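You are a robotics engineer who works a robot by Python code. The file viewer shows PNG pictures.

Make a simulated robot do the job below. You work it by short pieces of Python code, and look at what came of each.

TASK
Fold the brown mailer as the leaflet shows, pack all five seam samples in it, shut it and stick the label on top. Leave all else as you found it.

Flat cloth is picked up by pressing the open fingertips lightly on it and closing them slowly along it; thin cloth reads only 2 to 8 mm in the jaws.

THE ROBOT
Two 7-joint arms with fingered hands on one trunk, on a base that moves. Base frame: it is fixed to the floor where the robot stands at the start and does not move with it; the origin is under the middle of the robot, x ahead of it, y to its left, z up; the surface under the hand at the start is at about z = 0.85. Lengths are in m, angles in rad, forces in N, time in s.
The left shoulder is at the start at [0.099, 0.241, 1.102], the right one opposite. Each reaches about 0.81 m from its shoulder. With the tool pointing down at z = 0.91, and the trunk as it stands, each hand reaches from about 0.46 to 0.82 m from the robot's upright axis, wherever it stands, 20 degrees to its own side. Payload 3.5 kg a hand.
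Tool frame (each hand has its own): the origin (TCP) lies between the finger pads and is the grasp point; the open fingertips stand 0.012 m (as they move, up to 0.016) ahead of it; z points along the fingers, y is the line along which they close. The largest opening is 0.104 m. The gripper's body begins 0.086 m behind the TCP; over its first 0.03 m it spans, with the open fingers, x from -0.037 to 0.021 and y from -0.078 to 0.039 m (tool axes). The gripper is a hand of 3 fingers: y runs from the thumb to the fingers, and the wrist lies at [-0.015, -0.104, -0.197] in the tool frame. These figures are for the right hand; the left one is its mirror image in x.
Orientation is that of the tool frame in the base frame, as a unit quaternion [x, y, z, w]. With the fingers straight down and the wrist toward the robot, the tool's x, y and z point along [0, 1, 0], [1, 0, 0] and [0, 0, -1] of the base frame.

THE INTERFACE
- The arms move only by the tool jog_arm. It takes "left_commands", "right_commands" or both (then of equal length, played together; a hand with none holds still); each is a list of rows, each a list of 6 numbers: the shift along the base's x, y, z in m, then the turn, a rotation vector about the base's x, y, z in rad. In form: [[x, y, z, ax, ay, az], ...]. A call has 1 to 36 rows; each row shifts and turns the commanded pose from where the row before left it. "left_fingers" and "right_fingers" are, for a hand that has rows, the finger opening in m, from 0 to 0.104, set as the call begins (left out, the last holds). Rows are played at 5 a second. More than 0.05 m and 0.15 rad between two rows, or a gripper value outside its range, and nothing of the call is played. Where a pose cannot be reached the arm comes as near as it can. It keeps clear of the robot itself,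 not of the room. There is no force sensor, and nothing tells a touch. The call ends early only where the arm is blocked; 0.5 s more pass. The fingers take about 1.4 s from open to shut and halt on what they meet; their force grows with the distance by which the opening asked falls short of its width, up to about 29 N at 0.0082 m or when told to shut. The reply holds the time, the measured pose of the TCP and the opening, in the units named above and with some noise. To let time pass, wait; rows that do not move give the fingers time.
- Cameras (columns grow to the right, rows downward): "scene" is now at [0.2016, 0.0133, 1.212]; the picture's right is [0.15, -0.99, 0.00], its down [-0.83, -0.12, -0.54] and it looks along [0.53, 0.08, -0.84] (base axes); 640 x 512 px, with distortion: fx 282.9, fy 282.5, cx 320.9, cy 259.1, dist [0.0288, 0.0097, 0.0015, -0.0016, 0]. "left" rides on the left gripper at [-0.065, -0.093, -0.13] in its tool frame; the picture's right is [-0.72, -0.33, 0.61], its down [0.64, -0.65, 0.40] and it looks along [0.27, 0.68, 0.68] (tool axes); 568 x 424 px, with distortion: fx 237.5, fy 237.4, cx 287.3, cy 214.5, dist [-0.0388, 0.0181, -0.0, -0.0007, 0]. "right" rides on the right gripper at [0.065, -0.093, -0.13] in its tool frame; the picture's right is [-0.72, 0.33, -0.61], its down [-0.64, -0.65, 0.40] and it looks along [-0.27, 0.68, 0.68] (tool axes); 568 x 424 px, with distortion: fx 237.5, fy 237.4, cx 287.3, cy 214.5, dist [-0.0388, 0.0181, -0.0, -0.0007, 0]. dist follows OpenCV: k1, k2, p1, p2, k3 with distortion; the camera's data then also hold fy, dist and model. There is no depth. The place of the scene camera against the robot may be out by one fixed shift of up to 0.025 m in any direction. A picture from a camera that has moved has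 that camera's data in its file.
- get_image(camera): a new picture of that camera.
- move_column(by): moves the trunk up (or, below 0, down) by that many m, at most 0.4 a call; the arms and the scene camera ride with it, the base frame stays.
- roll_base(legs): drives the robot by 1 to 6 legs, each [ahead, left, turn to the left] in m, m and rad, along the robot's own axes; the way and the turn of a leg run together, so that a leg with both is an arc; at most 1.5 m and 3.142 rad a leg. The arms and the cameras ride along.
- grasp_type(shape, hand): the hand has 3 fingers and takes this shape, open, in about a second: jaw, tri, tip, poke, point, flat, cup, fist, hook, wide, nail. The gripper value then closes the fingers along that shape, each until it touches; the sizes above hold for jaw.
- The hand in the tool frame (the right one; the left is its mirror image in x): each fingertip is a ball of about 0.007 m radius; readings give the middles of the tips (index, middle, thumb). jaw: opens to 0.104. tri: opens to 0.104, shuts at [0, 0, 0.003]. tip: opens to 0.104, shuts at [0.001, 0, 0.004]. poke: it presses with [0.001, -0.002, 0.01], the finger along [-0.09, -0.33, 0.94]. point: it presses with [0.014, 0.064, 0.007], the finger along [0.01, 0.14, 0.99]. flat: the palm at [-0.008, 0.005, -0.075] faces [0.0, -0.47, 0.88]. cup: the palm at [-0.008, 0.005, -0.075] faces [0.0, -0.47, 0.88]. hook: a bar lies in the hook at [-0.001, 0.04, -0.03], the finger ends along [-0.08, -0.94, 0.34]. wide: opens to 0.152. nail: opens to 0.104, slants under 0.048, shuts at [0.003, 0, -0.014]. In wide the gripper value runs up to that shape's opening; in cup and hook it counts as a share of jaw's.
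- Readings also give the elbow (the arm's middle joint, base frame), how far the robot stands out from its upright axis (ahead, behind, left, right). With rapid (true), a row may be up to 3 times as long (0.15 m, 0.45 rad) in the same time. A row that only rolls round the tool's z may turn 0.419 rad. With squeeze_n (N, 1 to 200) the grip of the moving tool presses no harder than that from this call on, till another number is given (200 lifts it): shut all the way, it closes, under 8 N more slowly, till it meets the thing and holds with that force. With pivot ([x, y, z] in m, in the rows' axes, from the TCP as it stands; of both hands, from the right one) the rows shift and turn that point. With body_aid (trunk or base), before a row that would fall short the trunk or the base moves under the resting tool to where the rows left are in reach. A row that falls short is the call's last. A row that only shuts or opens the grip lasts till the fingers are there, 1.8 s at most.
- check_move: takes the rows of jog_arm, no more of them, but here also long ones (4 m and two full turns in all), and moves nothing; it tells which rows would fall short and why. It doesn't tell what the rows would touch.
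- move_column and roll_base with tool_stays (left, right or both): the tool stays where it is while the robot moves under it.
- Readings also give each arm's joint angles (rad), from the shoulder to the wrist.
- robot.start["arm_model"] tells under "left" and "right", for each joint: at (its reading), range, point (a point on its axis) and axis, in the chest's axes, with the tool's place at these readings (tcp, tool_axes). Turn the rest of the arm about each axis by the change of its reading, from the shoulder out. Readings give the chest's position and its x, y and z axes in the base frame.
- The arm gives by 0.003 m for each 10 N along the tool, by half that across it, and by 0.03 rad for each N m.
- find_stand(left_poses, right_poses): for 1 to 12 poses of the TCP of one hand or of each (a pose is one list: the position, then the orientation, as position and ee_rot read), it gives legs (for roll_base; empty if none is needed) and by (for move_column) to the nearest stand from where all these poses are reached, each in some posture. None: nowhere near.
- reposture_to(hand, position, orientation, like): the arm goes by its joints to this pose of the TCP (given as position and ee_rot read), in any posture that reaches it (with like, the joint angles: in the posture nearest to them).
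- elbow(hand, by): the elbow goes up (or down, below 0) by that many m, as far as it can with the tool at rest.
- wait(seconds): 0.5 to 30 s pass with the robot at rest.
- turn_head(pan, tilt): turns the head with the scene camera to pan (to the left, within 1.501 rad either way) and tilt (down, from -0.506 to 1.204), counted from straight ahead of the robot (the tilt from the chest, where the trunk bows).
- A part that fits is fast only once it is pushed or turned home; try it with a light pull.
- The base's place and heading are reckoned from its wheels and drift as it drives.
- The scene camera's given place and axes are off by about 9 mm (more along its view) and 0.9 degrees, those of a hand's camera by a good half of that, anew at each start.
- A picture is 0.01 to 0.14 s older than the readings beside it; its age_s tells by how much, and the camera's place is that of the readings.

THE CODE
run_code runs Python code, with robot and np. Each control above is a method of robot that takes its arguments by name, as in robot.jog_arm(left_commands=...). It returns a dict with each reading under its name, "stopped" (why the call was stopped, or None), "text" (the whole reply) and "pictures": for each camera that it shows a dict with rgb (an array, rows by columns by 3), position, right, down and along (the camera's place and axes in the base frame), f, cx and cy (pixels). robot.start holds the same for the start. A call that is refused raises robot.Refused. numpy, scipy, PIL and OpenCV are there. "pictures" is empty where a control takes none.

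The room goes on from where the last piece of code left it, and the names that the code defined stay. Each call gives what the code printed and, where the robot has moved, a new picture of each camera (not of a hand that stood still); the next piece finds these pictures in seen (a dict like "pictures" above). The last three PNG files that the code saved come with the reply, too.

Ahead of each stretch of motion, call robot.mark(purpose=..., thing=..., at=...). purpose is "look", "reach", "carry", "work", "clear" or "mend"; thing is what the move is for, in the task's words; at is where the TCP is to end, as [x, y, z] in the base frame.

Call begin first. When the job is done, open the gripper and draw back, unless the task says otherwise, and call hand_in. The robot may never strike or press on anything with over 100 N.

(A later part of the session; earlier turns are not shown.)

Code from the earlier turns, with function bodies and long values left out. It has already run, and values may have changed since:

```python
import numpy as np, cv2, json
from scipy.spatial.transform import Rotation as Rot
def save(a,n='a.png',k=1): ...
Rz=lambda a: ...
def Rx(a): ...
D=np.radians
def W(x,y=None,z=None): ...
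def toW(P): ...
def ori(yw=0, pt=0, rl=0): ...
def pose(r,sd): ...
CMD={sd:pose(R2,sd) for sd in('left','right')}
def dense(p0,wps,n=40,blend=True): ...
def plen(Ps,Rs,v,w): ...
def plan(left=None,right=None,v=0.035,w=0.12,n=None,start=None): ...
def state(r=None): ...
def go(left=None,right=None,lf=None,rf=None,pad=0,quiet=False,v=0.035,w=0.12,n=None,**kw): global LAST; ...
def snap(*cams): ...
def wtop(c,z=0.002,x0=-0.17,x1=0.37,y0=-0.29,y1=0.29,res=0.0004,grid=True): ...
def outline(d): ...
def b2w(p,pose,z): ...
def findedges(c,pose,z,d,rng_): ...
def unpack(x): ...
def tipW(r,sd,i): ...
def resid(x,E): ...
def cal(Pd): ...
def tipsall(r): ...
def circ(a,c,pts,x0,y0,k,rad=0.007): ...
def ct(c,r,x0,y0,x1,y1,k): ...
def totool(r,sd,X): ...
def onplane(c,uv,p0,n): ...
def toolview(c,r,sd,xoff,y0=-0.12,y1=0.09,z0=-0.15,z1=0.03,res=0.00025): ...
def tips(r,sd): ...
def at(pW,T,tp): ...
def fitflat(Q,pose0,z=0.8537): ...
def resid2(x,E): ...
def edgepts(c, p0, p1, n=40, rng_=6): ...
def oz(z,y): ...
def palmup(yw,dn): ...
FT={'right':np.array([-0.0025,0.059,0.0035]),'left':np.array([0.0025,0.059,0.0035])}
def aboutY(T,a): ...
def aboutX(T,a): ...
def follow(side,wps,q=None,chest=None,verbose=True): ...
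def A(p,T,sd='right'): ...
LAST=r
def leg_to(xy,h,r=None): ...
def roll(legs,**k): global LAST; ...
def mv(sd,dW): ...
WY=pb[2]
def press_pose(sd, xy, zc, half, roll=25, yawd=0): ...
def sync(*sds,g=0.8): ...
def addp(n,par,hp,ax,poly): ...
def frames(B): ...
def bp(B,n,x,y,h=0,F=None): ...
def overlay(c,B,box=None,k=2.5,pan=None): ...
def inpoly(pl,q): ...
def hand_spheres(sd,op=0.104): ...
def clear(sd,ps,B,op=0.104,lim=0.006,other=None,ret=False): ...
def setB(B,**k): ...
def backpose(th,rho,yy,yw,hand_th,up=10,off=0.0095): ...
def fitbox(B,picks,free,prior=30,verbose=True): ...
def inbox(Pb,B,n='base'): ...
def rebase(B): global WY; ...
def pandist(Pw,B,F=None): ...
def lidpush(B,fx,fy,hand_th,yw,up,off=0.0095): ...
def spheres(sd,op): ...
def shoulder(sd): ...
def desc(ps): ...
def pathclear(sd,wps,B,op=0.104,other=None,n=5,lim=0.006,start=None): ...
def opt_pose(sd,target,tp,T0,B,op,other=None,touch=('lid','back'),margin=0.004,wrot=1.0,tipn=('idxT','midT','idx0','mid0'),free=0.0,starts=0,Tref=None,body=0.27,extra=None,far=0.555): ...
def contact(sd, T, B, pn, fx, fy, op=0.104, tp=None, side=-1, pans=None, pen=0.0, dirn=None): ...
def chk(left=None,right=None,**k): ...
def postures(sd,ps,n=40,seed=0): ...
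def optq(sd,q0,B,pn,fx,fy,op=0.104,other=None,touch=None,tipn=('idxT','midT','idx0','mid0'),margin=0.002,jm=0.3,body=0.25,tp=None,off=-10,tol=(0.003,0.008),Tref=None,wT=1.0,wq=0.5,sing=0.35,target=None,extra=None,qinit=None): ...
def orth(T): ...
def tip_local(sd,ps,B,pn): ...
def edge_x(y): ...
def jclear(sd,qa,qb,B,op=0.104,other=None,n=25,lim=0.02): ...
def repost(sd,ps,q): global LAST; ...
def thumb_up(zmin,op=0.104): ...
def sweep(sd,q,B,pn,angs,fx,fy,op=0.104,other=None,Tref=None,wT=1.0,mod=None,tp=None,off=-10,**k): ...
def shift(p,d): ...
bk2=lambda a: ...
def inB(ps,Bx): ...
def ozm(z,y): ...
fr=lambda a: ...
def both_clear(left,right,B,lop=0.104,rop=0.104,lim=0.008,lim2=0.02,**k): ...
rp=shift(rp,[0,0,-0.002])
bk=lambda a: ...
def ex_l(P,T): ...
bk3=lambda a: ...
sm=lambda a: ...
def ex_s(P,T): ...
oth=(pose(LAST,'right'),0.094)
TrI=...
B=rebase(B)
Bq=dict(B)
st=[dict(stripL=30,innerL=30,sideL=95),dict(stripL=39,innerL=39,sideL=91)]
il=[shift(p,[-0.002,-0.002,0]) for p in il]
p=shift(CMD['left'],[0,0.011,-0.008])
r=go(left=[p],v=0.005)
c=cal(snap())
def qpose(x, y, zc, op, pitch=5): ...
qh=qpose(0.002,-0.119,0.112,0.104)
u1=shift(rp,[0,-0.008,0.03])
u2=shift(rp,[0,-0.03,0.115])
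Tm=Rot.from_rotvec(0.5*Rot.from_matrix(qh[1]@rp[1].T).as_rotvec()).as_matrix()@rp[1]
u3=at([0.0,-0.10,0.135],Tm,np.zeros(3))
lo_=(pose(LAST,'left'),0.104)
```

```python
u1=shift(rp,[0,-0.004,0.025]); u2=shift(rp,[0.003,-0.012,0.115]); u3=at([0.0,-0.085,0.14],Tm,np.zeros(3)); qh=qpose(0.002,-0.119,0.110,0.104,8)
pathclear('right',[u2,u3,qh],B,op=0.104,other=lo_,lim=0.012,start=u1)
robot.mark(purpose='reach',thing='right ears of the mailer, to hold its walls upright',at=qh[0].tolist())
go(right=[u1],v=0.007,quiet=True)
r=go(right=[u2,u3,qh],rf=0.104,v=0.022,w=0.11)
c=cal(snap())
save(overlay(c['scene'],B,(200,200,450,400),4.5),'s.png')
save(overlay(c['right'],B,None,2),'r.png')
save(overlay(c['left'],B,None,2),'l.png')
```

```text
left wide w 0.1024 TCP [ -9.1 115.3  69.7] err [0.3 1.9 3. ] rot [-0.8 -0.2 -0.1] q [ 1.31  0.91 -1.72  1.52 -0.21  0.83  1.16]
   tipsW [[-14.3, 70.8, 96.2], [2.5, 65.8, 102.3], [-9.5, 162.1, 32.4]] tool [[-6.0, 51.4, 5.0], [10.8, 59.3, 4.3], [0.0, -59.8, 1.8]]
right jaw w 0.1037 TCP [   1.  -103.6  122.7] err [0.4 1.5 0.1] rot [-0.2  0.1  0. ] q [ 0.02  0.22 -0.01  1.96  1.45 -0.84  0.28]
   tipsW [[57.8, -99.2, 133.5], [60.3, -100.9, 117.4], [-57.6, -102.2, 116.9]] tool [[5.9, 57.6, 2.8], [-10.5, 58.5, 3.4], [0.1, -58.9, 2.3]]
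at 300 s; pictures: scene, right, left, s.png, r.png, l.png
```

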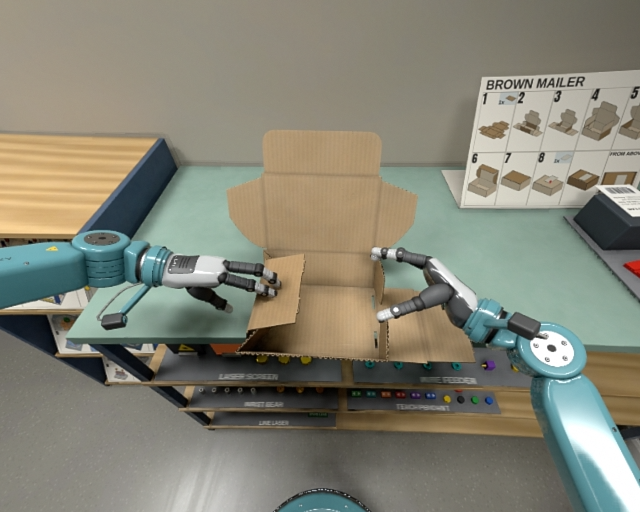

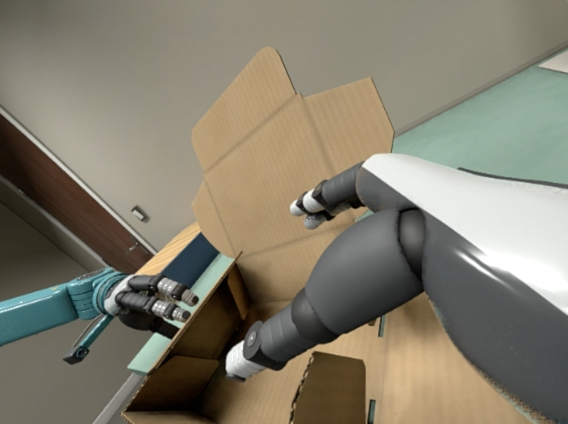

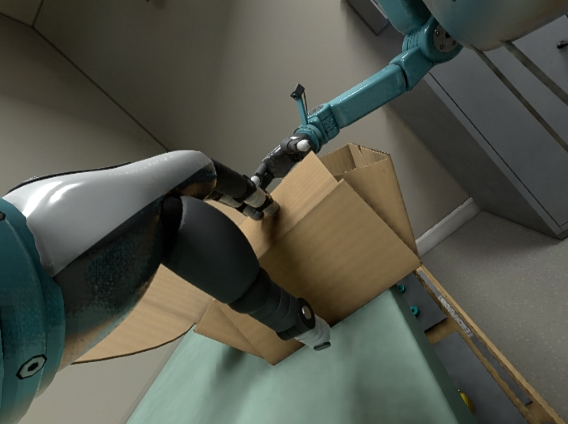

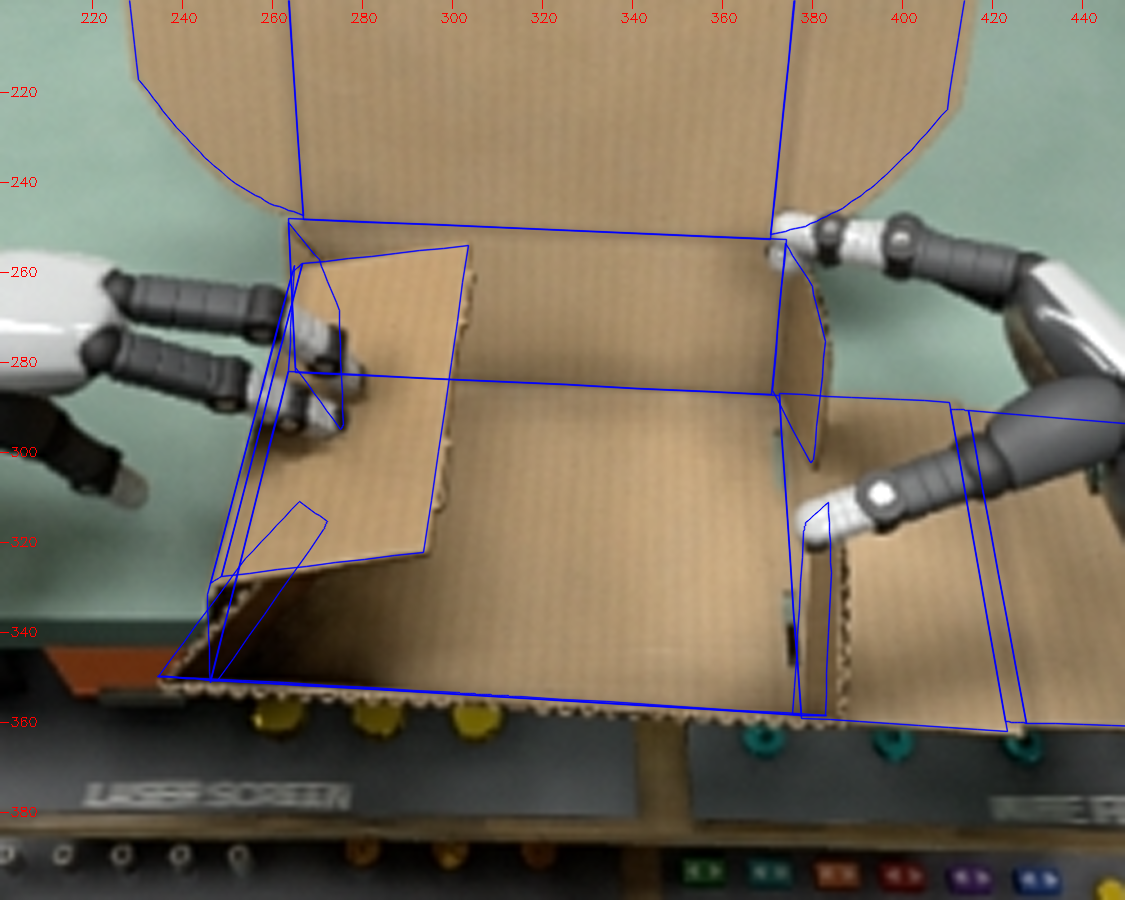

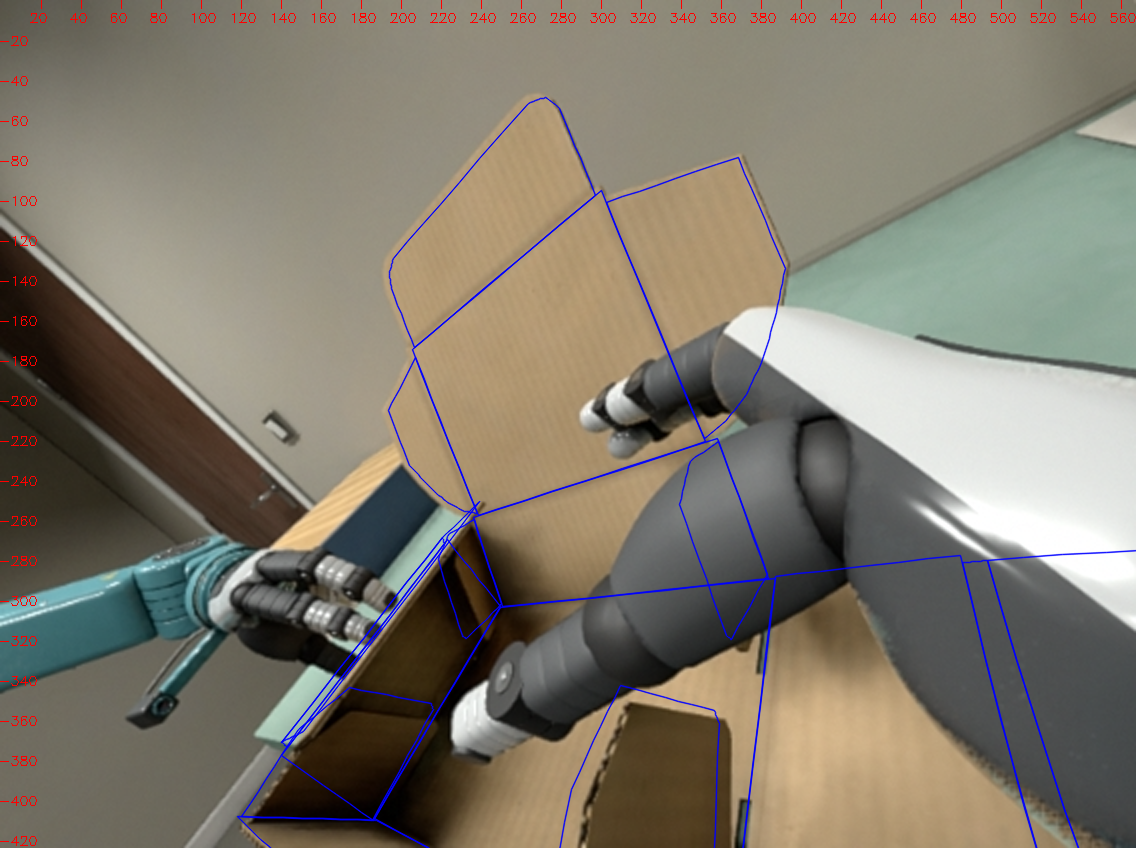

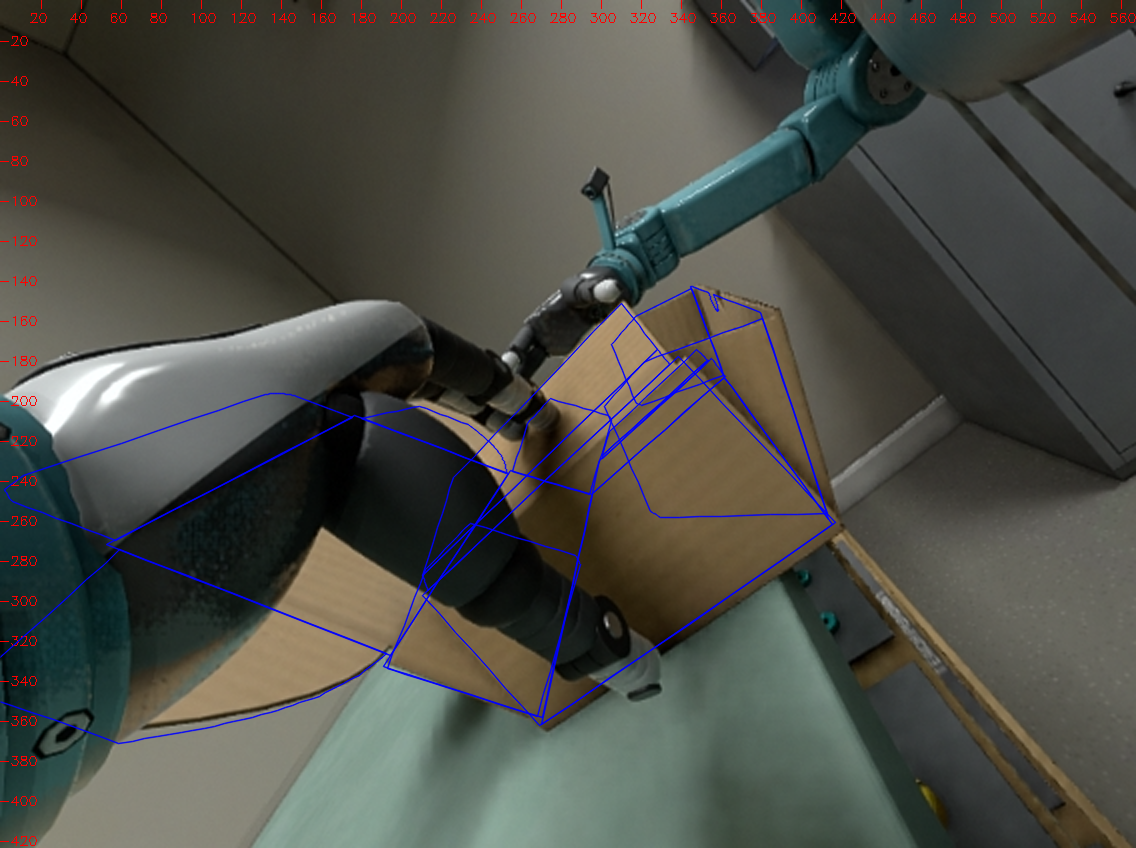

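```python
q1=qpose(0.003,-0.1205,0.089,0.094,8); q2=qpose(0.003,-0.1205,0.0855,0.072,8); q3=qpose(0.003,-0.1205,0.081,0.048,9)
robot.mark(purpose='work',thing='right ears of the mailer, to hold its walls upright',at=q3[0].tolist())
go(right=[q1],rf=0.094,v=0.008,quiet=True)
go(right=[q2],rf=0.072,n=2,quiet=True)
r=go(right=[q3],rf=0.048,n=2)
c=cal(snap()); B.update(front=77,back=74)
save(overlay(c['scene'],B,(200,200,450,400),4.5),'s.png')
save(overlay(c['right'],B,None,2),'r.png')
save(overlay(c['left'],B,None,2),'l.png')
```

```text
left wide w 0.1025 TCP [ -8.7 114.2  69. ] err [0.8 0.8 2.3] rot [-0.7 -0.2 -0.1] q [ 1.31  0.91 -1.72  1.52 -0.21  0.83  1.16]
   tipsW [[-13.4, 70.1, 94.7], [3.0, 64.6, 101.5], [-9.0, 161.1, 31.9]] tool [[-5.6, 50.6, 5.3], [10.8, 59.3, 4.3], [0.0, -59.8, 1.8]]
right jaw w 0.0437 TCP [  -0.1 -105.2   93.5] err [-0.8  1.2  0.2] rot [ 0.1 -0.   0. ] q [ 0.01  0.22 -0.02  1.85  1.59 -0.82  0.03]
   tipsW [[24.7, -99.6, 102.8], [30.9, -101.8, 87.2], [-26.8, -102.3, 90.0]] tool [[6.0, 26.1, 4.1], [-10.6, 29.7, 4.4], [1.3, -26.9, 3.4]]
at 303 s; pictures: scene, right, s.png, r.png, l.png
```

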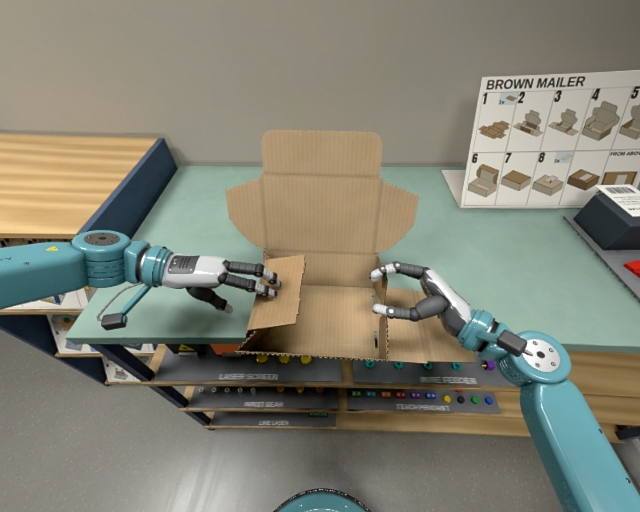

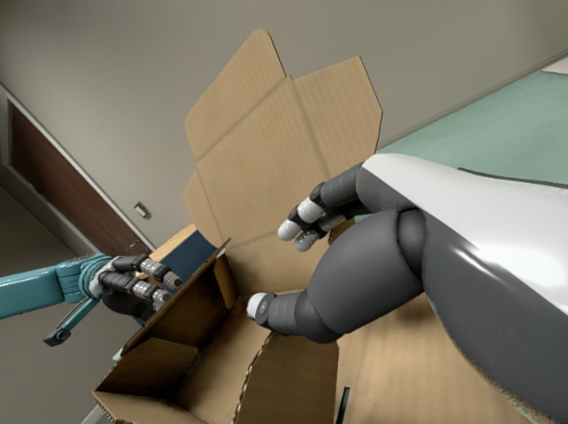

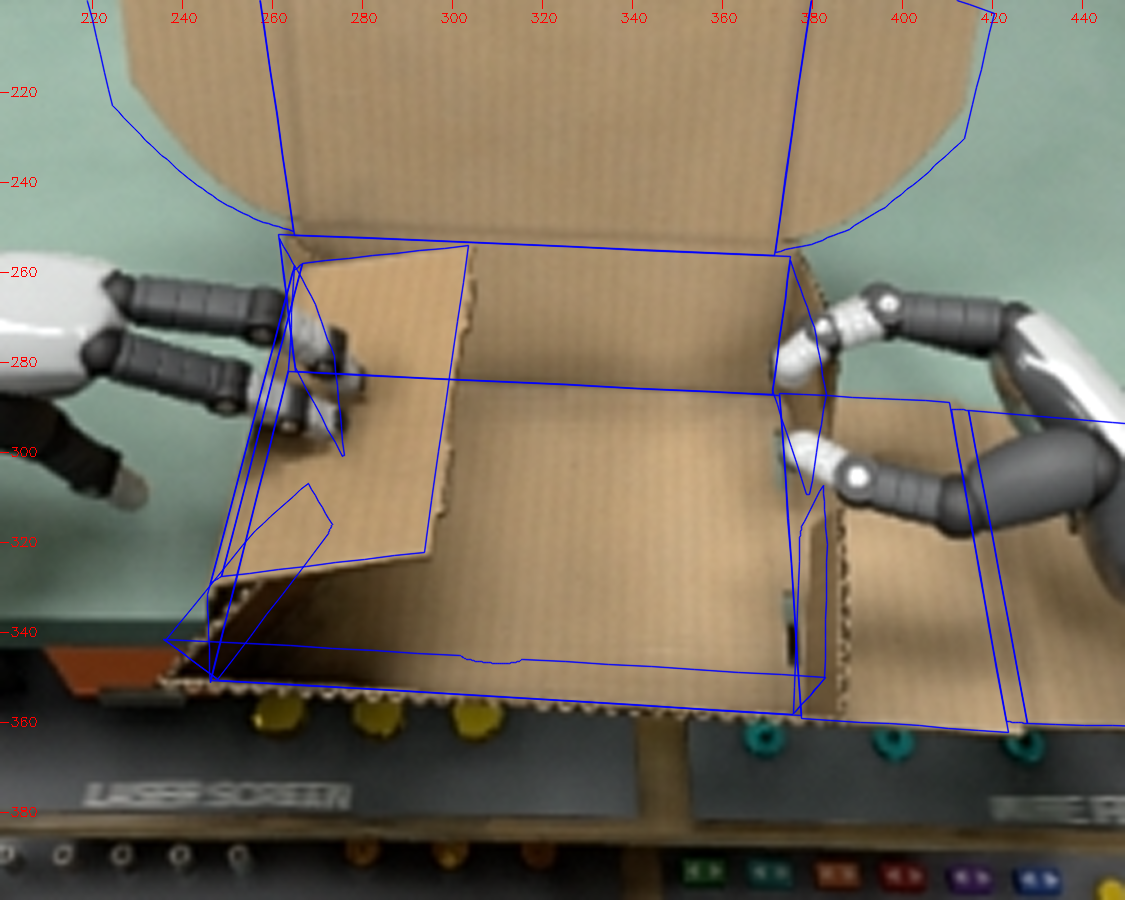

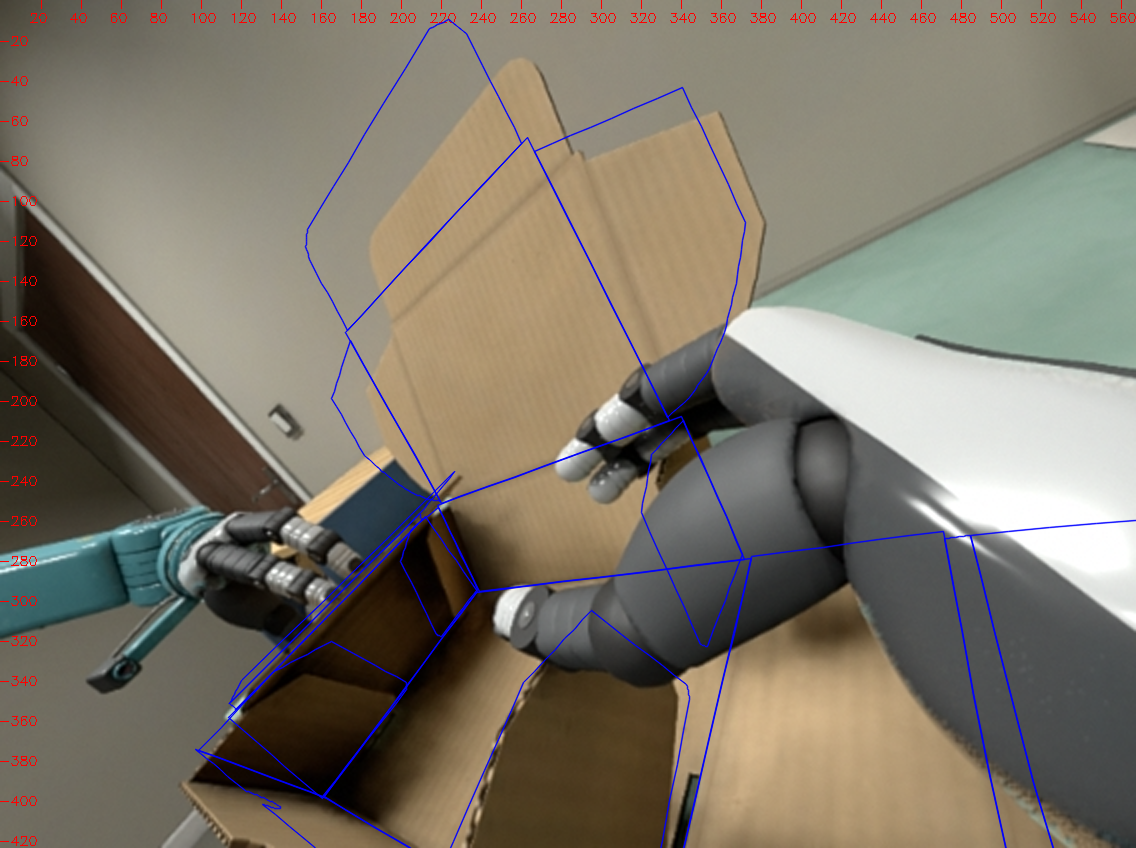

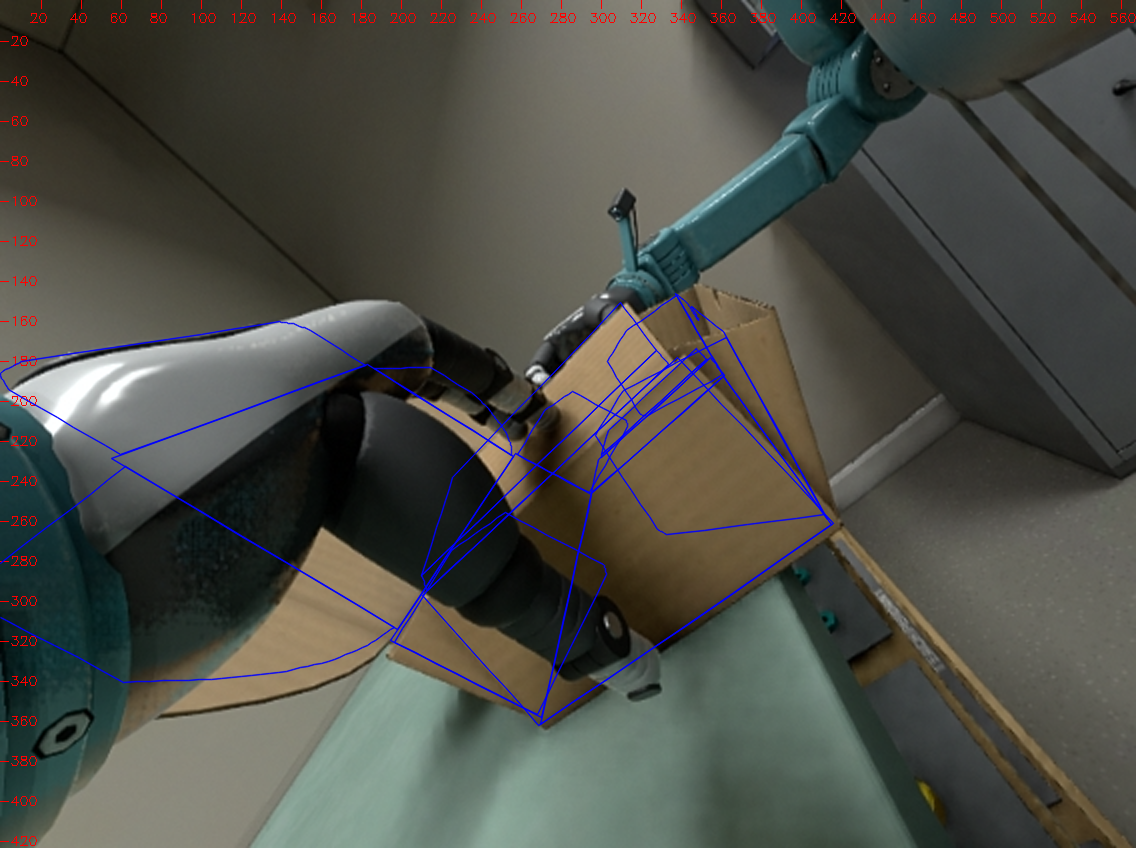

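```python
robot.mark(purpose='mend',thing='right ears of the mailer, to hold its walls upright',at=q1[0].tolist())
go(right=[qpose(0.003,-0.1205,0.092,0.06,8)],n=2,quiet=True)
go(right=[qpose(0.004,-0.1205,0.091,0.088,8)],rf=0.088,n=3,quiet=True)
q4=qpose(0.004,-0.1205,0.081,0.088,8)
robot.mark(purpose='work',thing='right ears of the mailer, to hold its walls upright',at=q4[0].tolist())
r=go(right=[q4],n=3)
c=cal(snap()); B.update(front=70,back=68)
save(overlay(c['scene'],B,(330,220,450,380),7),'s.png')
save(overlay(c['right'],B,None,2),'r.png')
```

```text
left wide w 0.1025 TCP [ -8.5 114.4  68.7] err [0.9 0.9 2. ] rot [-0.6 -0.2  0.1] q [ 1.31  0.91 -1.72  1.52 -0.21  0.83  1.16]
   tipsW [[-13.7, 69.4, 95.2], [3.2, 64.7, 101.1], [-9.1, 161.3, 31.7]] tool [[-6.1, 51.8, 5.0], [10.8, 59.3, 4.3], [0.0, -59.8, 1.8]]
right jaw w 0.0861 TCP [   2.2 -106.8   94.7] err [-0.2 -0.2  1.1] rot [-0.2 -0.2 -0.1] q [ 0.01  0.23 -0.03  1.86  1.56 -0.81  0.11]
   tipsW [[52.2, -101.3, 106.0], [54.3, -103.9, 89.3], [-50.2, -104.3, 89.3]] tool [[6.3, 51.0, 4.0], [-10.7, 51.2, 3.8], [0.9, -52.7, 3.1]]
at 306 s; pictures: scene, right, s.png, r.png
```

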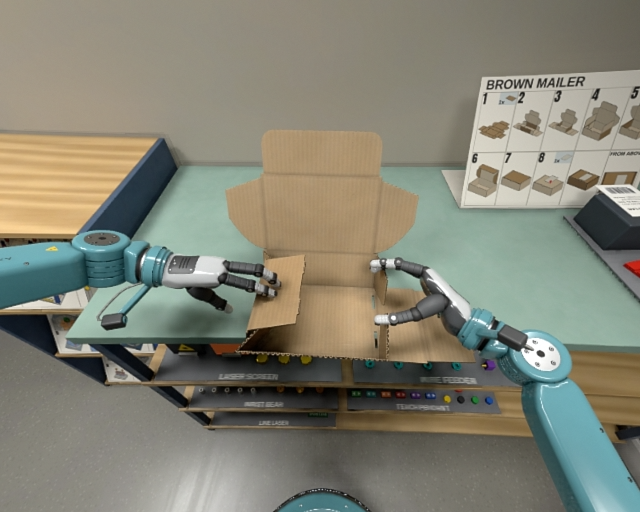

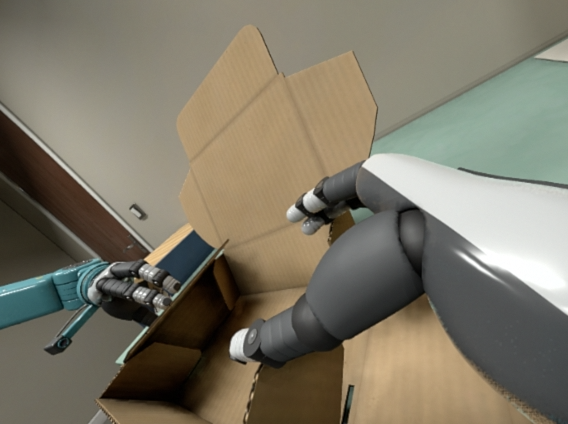

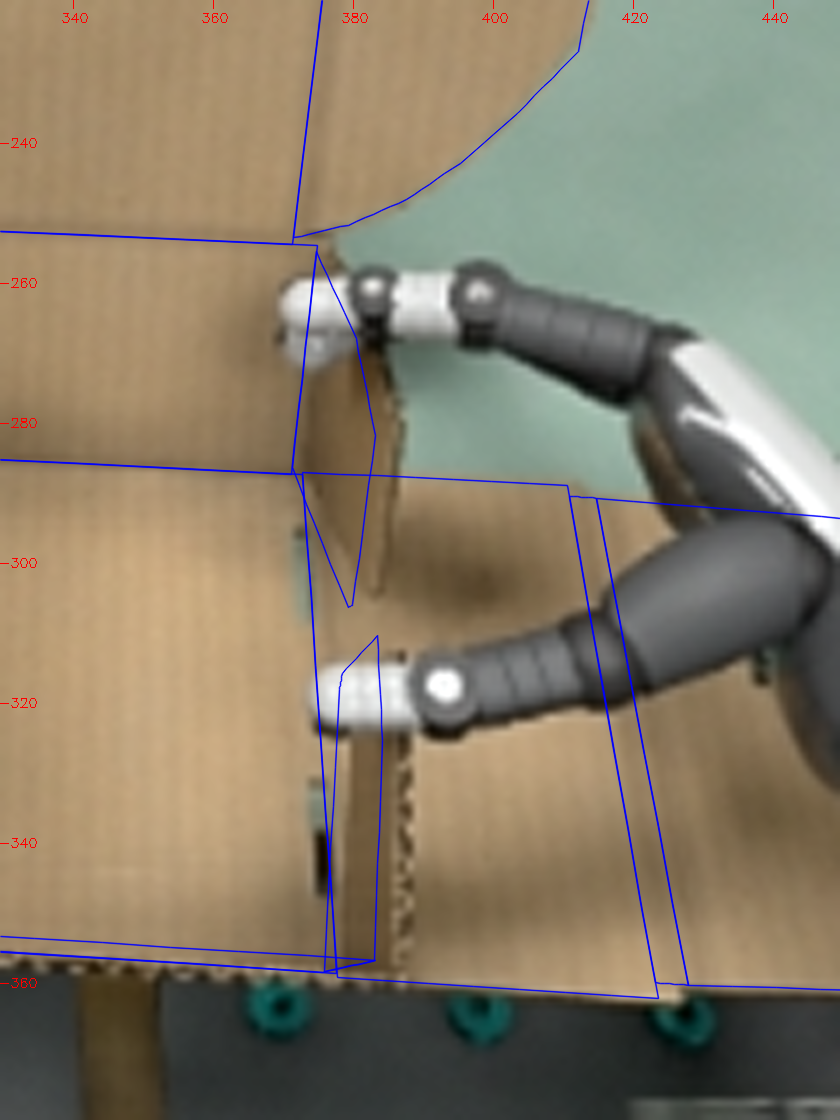

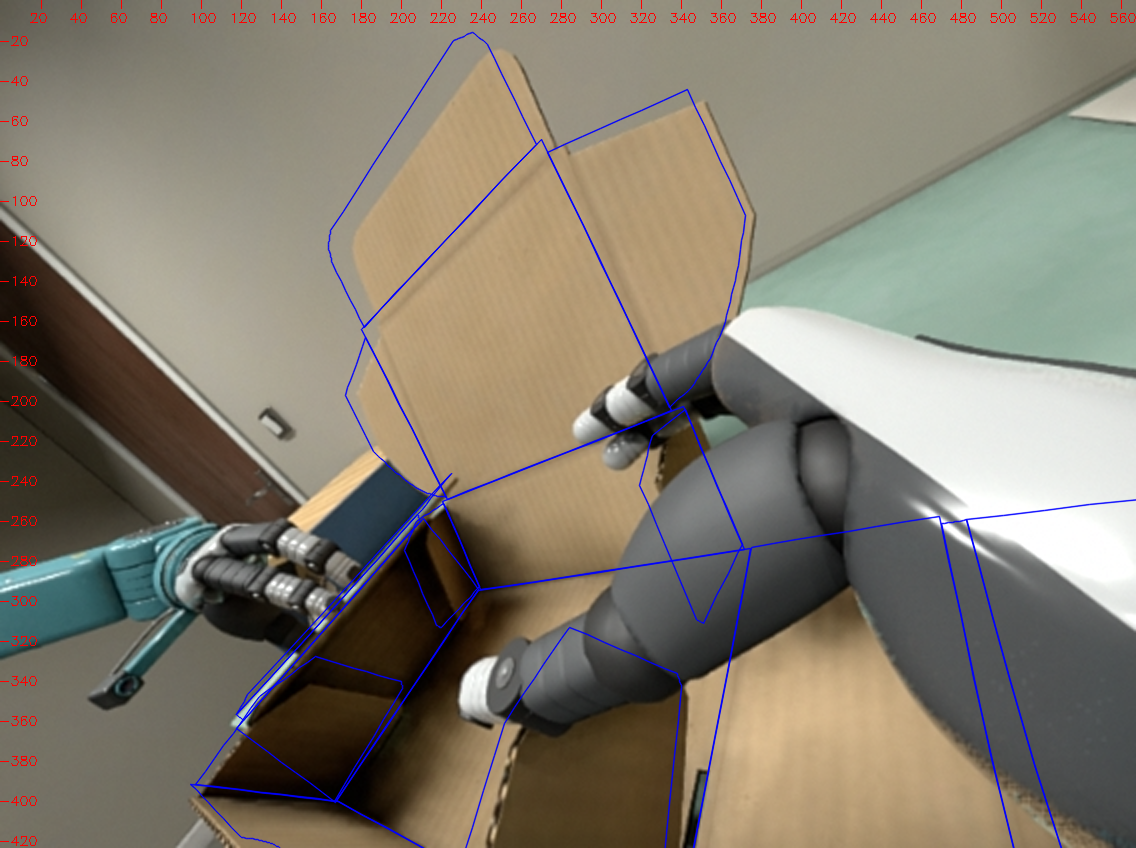

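```python
robot.mark(purpose='work',thing='right ears of the mailer, to hold its walls upright',at=qpose(0.002,-0.1215,0.072,0.056,9)[0].tolist())
go(right=[qpose(0.003,-0.1215,0.0765,0.076,8)],rf=0.078,n=1,quiet=True)
r=go(right=[qpose(0.002,-0.1215,0.0725,0.06,9)],rf=0.060,n=1)
c=cal(snap()); B.update(front=75,back=73)
save(overlay(c['scene'],B,(200,200,450,400),4.5),'s.png')
save(overlay(c['right'],B,None,2),'r.png')
```

```text
left wide w 0.1025 TCP [ -8.  115.7  68.5] err [1.5 2.3 1.8] rot [-0.5 -0.4  0.1] q [ 1.31  0.91 -1.72  1.52 -0.21  0.83  1.16]
   tipsW [[-13.0, 72.5, 94.0], [3.7, 66.1, 100.9], [-8.5, 162.8, 31.5]] tool [[-5.9, 49.9, 4.8], [10.8, 59.3, 4.3], [0.0, -59.8, 1.8]]
right jaw w 0.0598 TCP [   1.4 -107.    89. ] err [1.5 0.4 4.2] rot [-0.1 -0.4  0.1] q [ 0.01  0.22 -0.02  1.84  1.59 -0.82  0.04]
   tipsW [[37.0, -101.6, 99.5], [42.4, -103.5, 85.3], [-34.1, -104.5, 88.3]] tool [[5.9, 36.8, 3.7], [-9.1, 40.1, 4.1], [4.9, -35.2, 2.6]]
at 308 s; pictures: scene, right, s.png, r.png
```

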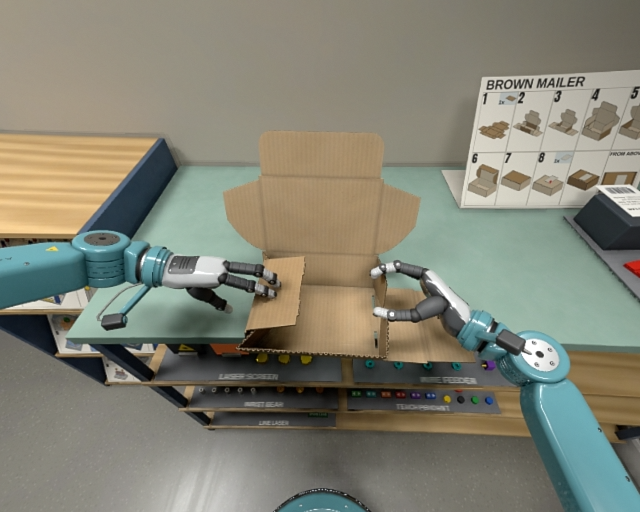

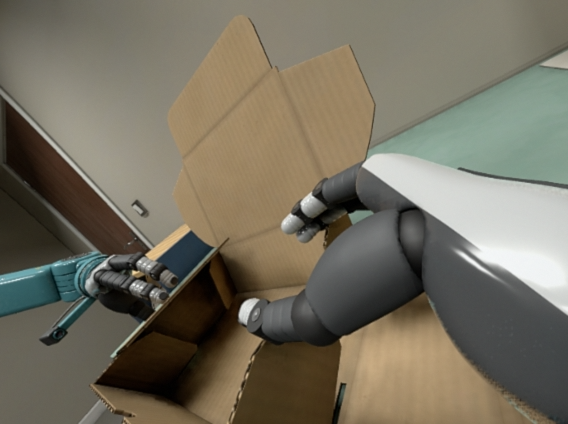

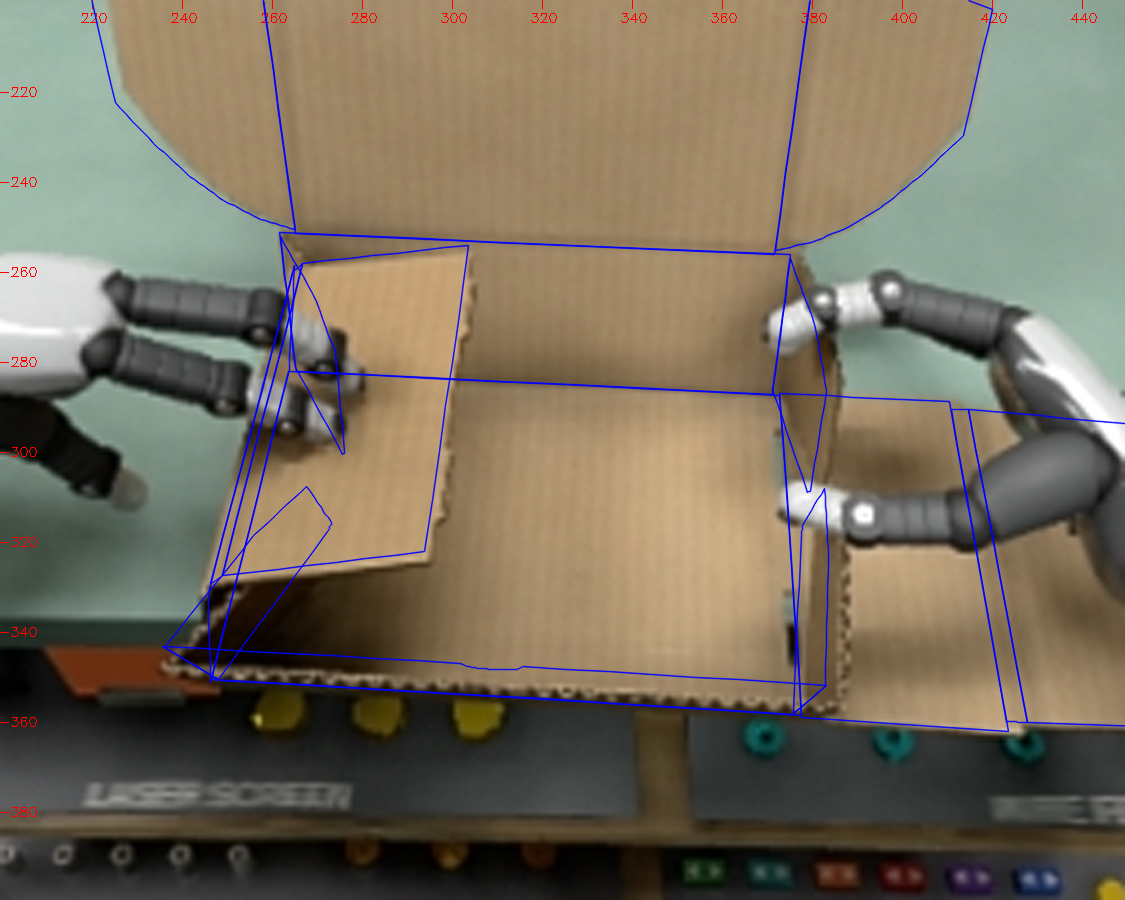

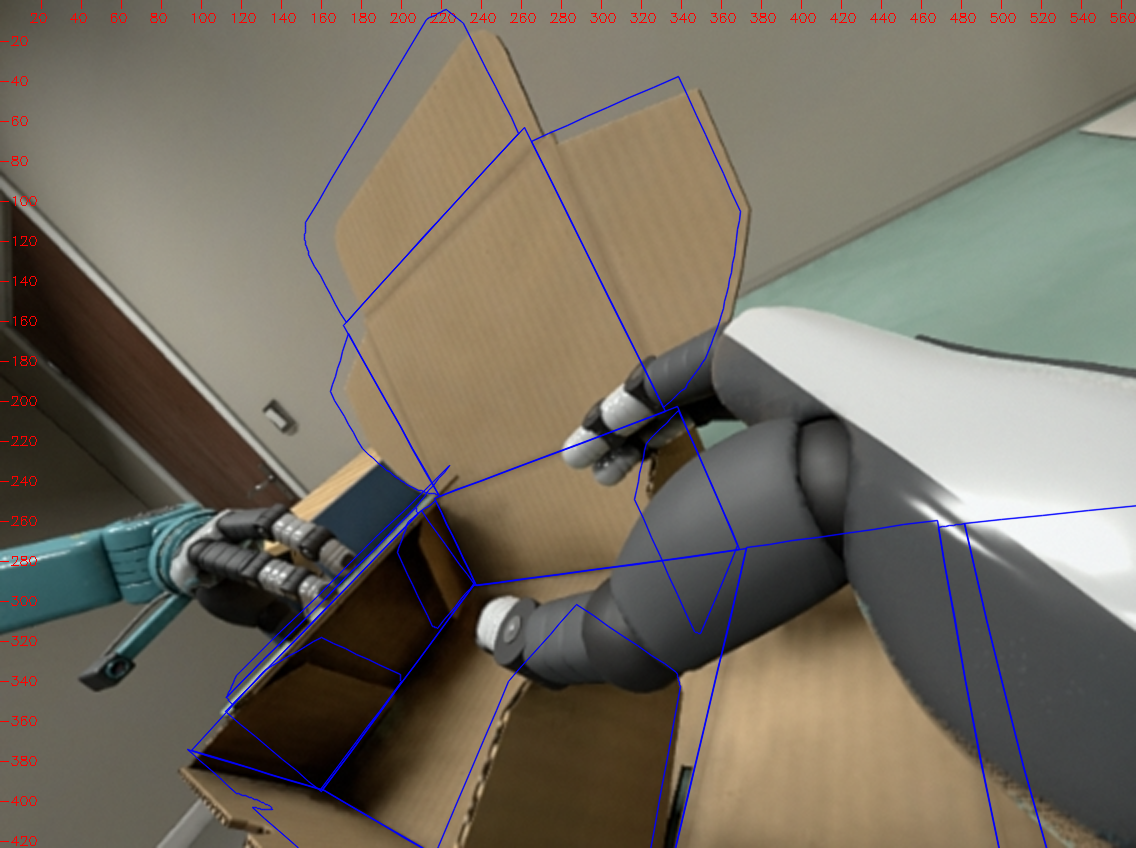

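```python
def rot_side(ps,deg,sg=1,turn=0.0):
    # move the fingertip along the arc about the side crease (positive = outward)
    tip=toW(ps[0]+ps[1]@FT['left' if sg>0 else 'right']); h=np.array([tip[0],sg*0.1165,0.0022]); R=Rx(D(-sg*deg))
    return (ps[0]+Rz(WY)@(h+R@(tip-h)-tip),ps[1])
p1=shift(rot_side(CMD['left'],7),[0,0,0.002]); p2=shift(rot_side(CMD['left'],14),[0,0,0.003]); print(desc(p2))
robot.mark(purpose='work',thing='left side wall of the mailer',at=p2[0].tolist())
r=go(left=[p1,p2],v=0.006)
c=cal(snap()); B.update(front=75,back=73,sideL=88,earFL=90,earBL=90)
save(overlay(c['scene'],B,(200,200,450,400),4.5),'s.png')
save(overlay(c['right'],B,None,2),'r.png')
save(overlay(c['left'],B,None,2),'l.png')
```

```text
('P', [-9.0, 138.0, 80.0], 'z', [0.07, -0.59, -0.81], 'y', [0.01, -0.81, 0.59])
left wide w 0.1022 TCP [ -7.1 140.7  79.7] err [2.4 2.4 0.1] rot [-0.1 -0.3  0. ] q [ 1.34  0.96 -1.72  1.52 -0.22  0.89  1.18]
   tipsW [[-11.3, 100.0, 102.1], [4.5, 90.8, 111.8], [-7.5, 187.9, 43.0]] tool [[-5.1, 46.0, 5.5], [10.8, 59.3, 4.3], [0.0, -59.8, 1.8]]
right jaw w 0.0564 TCP [   0.5 -107.1   89.7] err [0.5 0.3 4.9] rot [ 0.1 -0.2  0.2] q [ 0.01  0.22 -0.02  1.84  1.59 -0.82  0.04]
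   tipsW [[34.8, -101.6, 100.1], [40.2, -103.8, 84.9], [-33.0, -104.2, 88.1]] tool [[6.1, 35.6, 3.7], [-9.9, 38.7, 3.8], [3.7, -33.3, 3.2]]
at 310 s; pictures: scene, right, left, s.png, r.png, l.png
```

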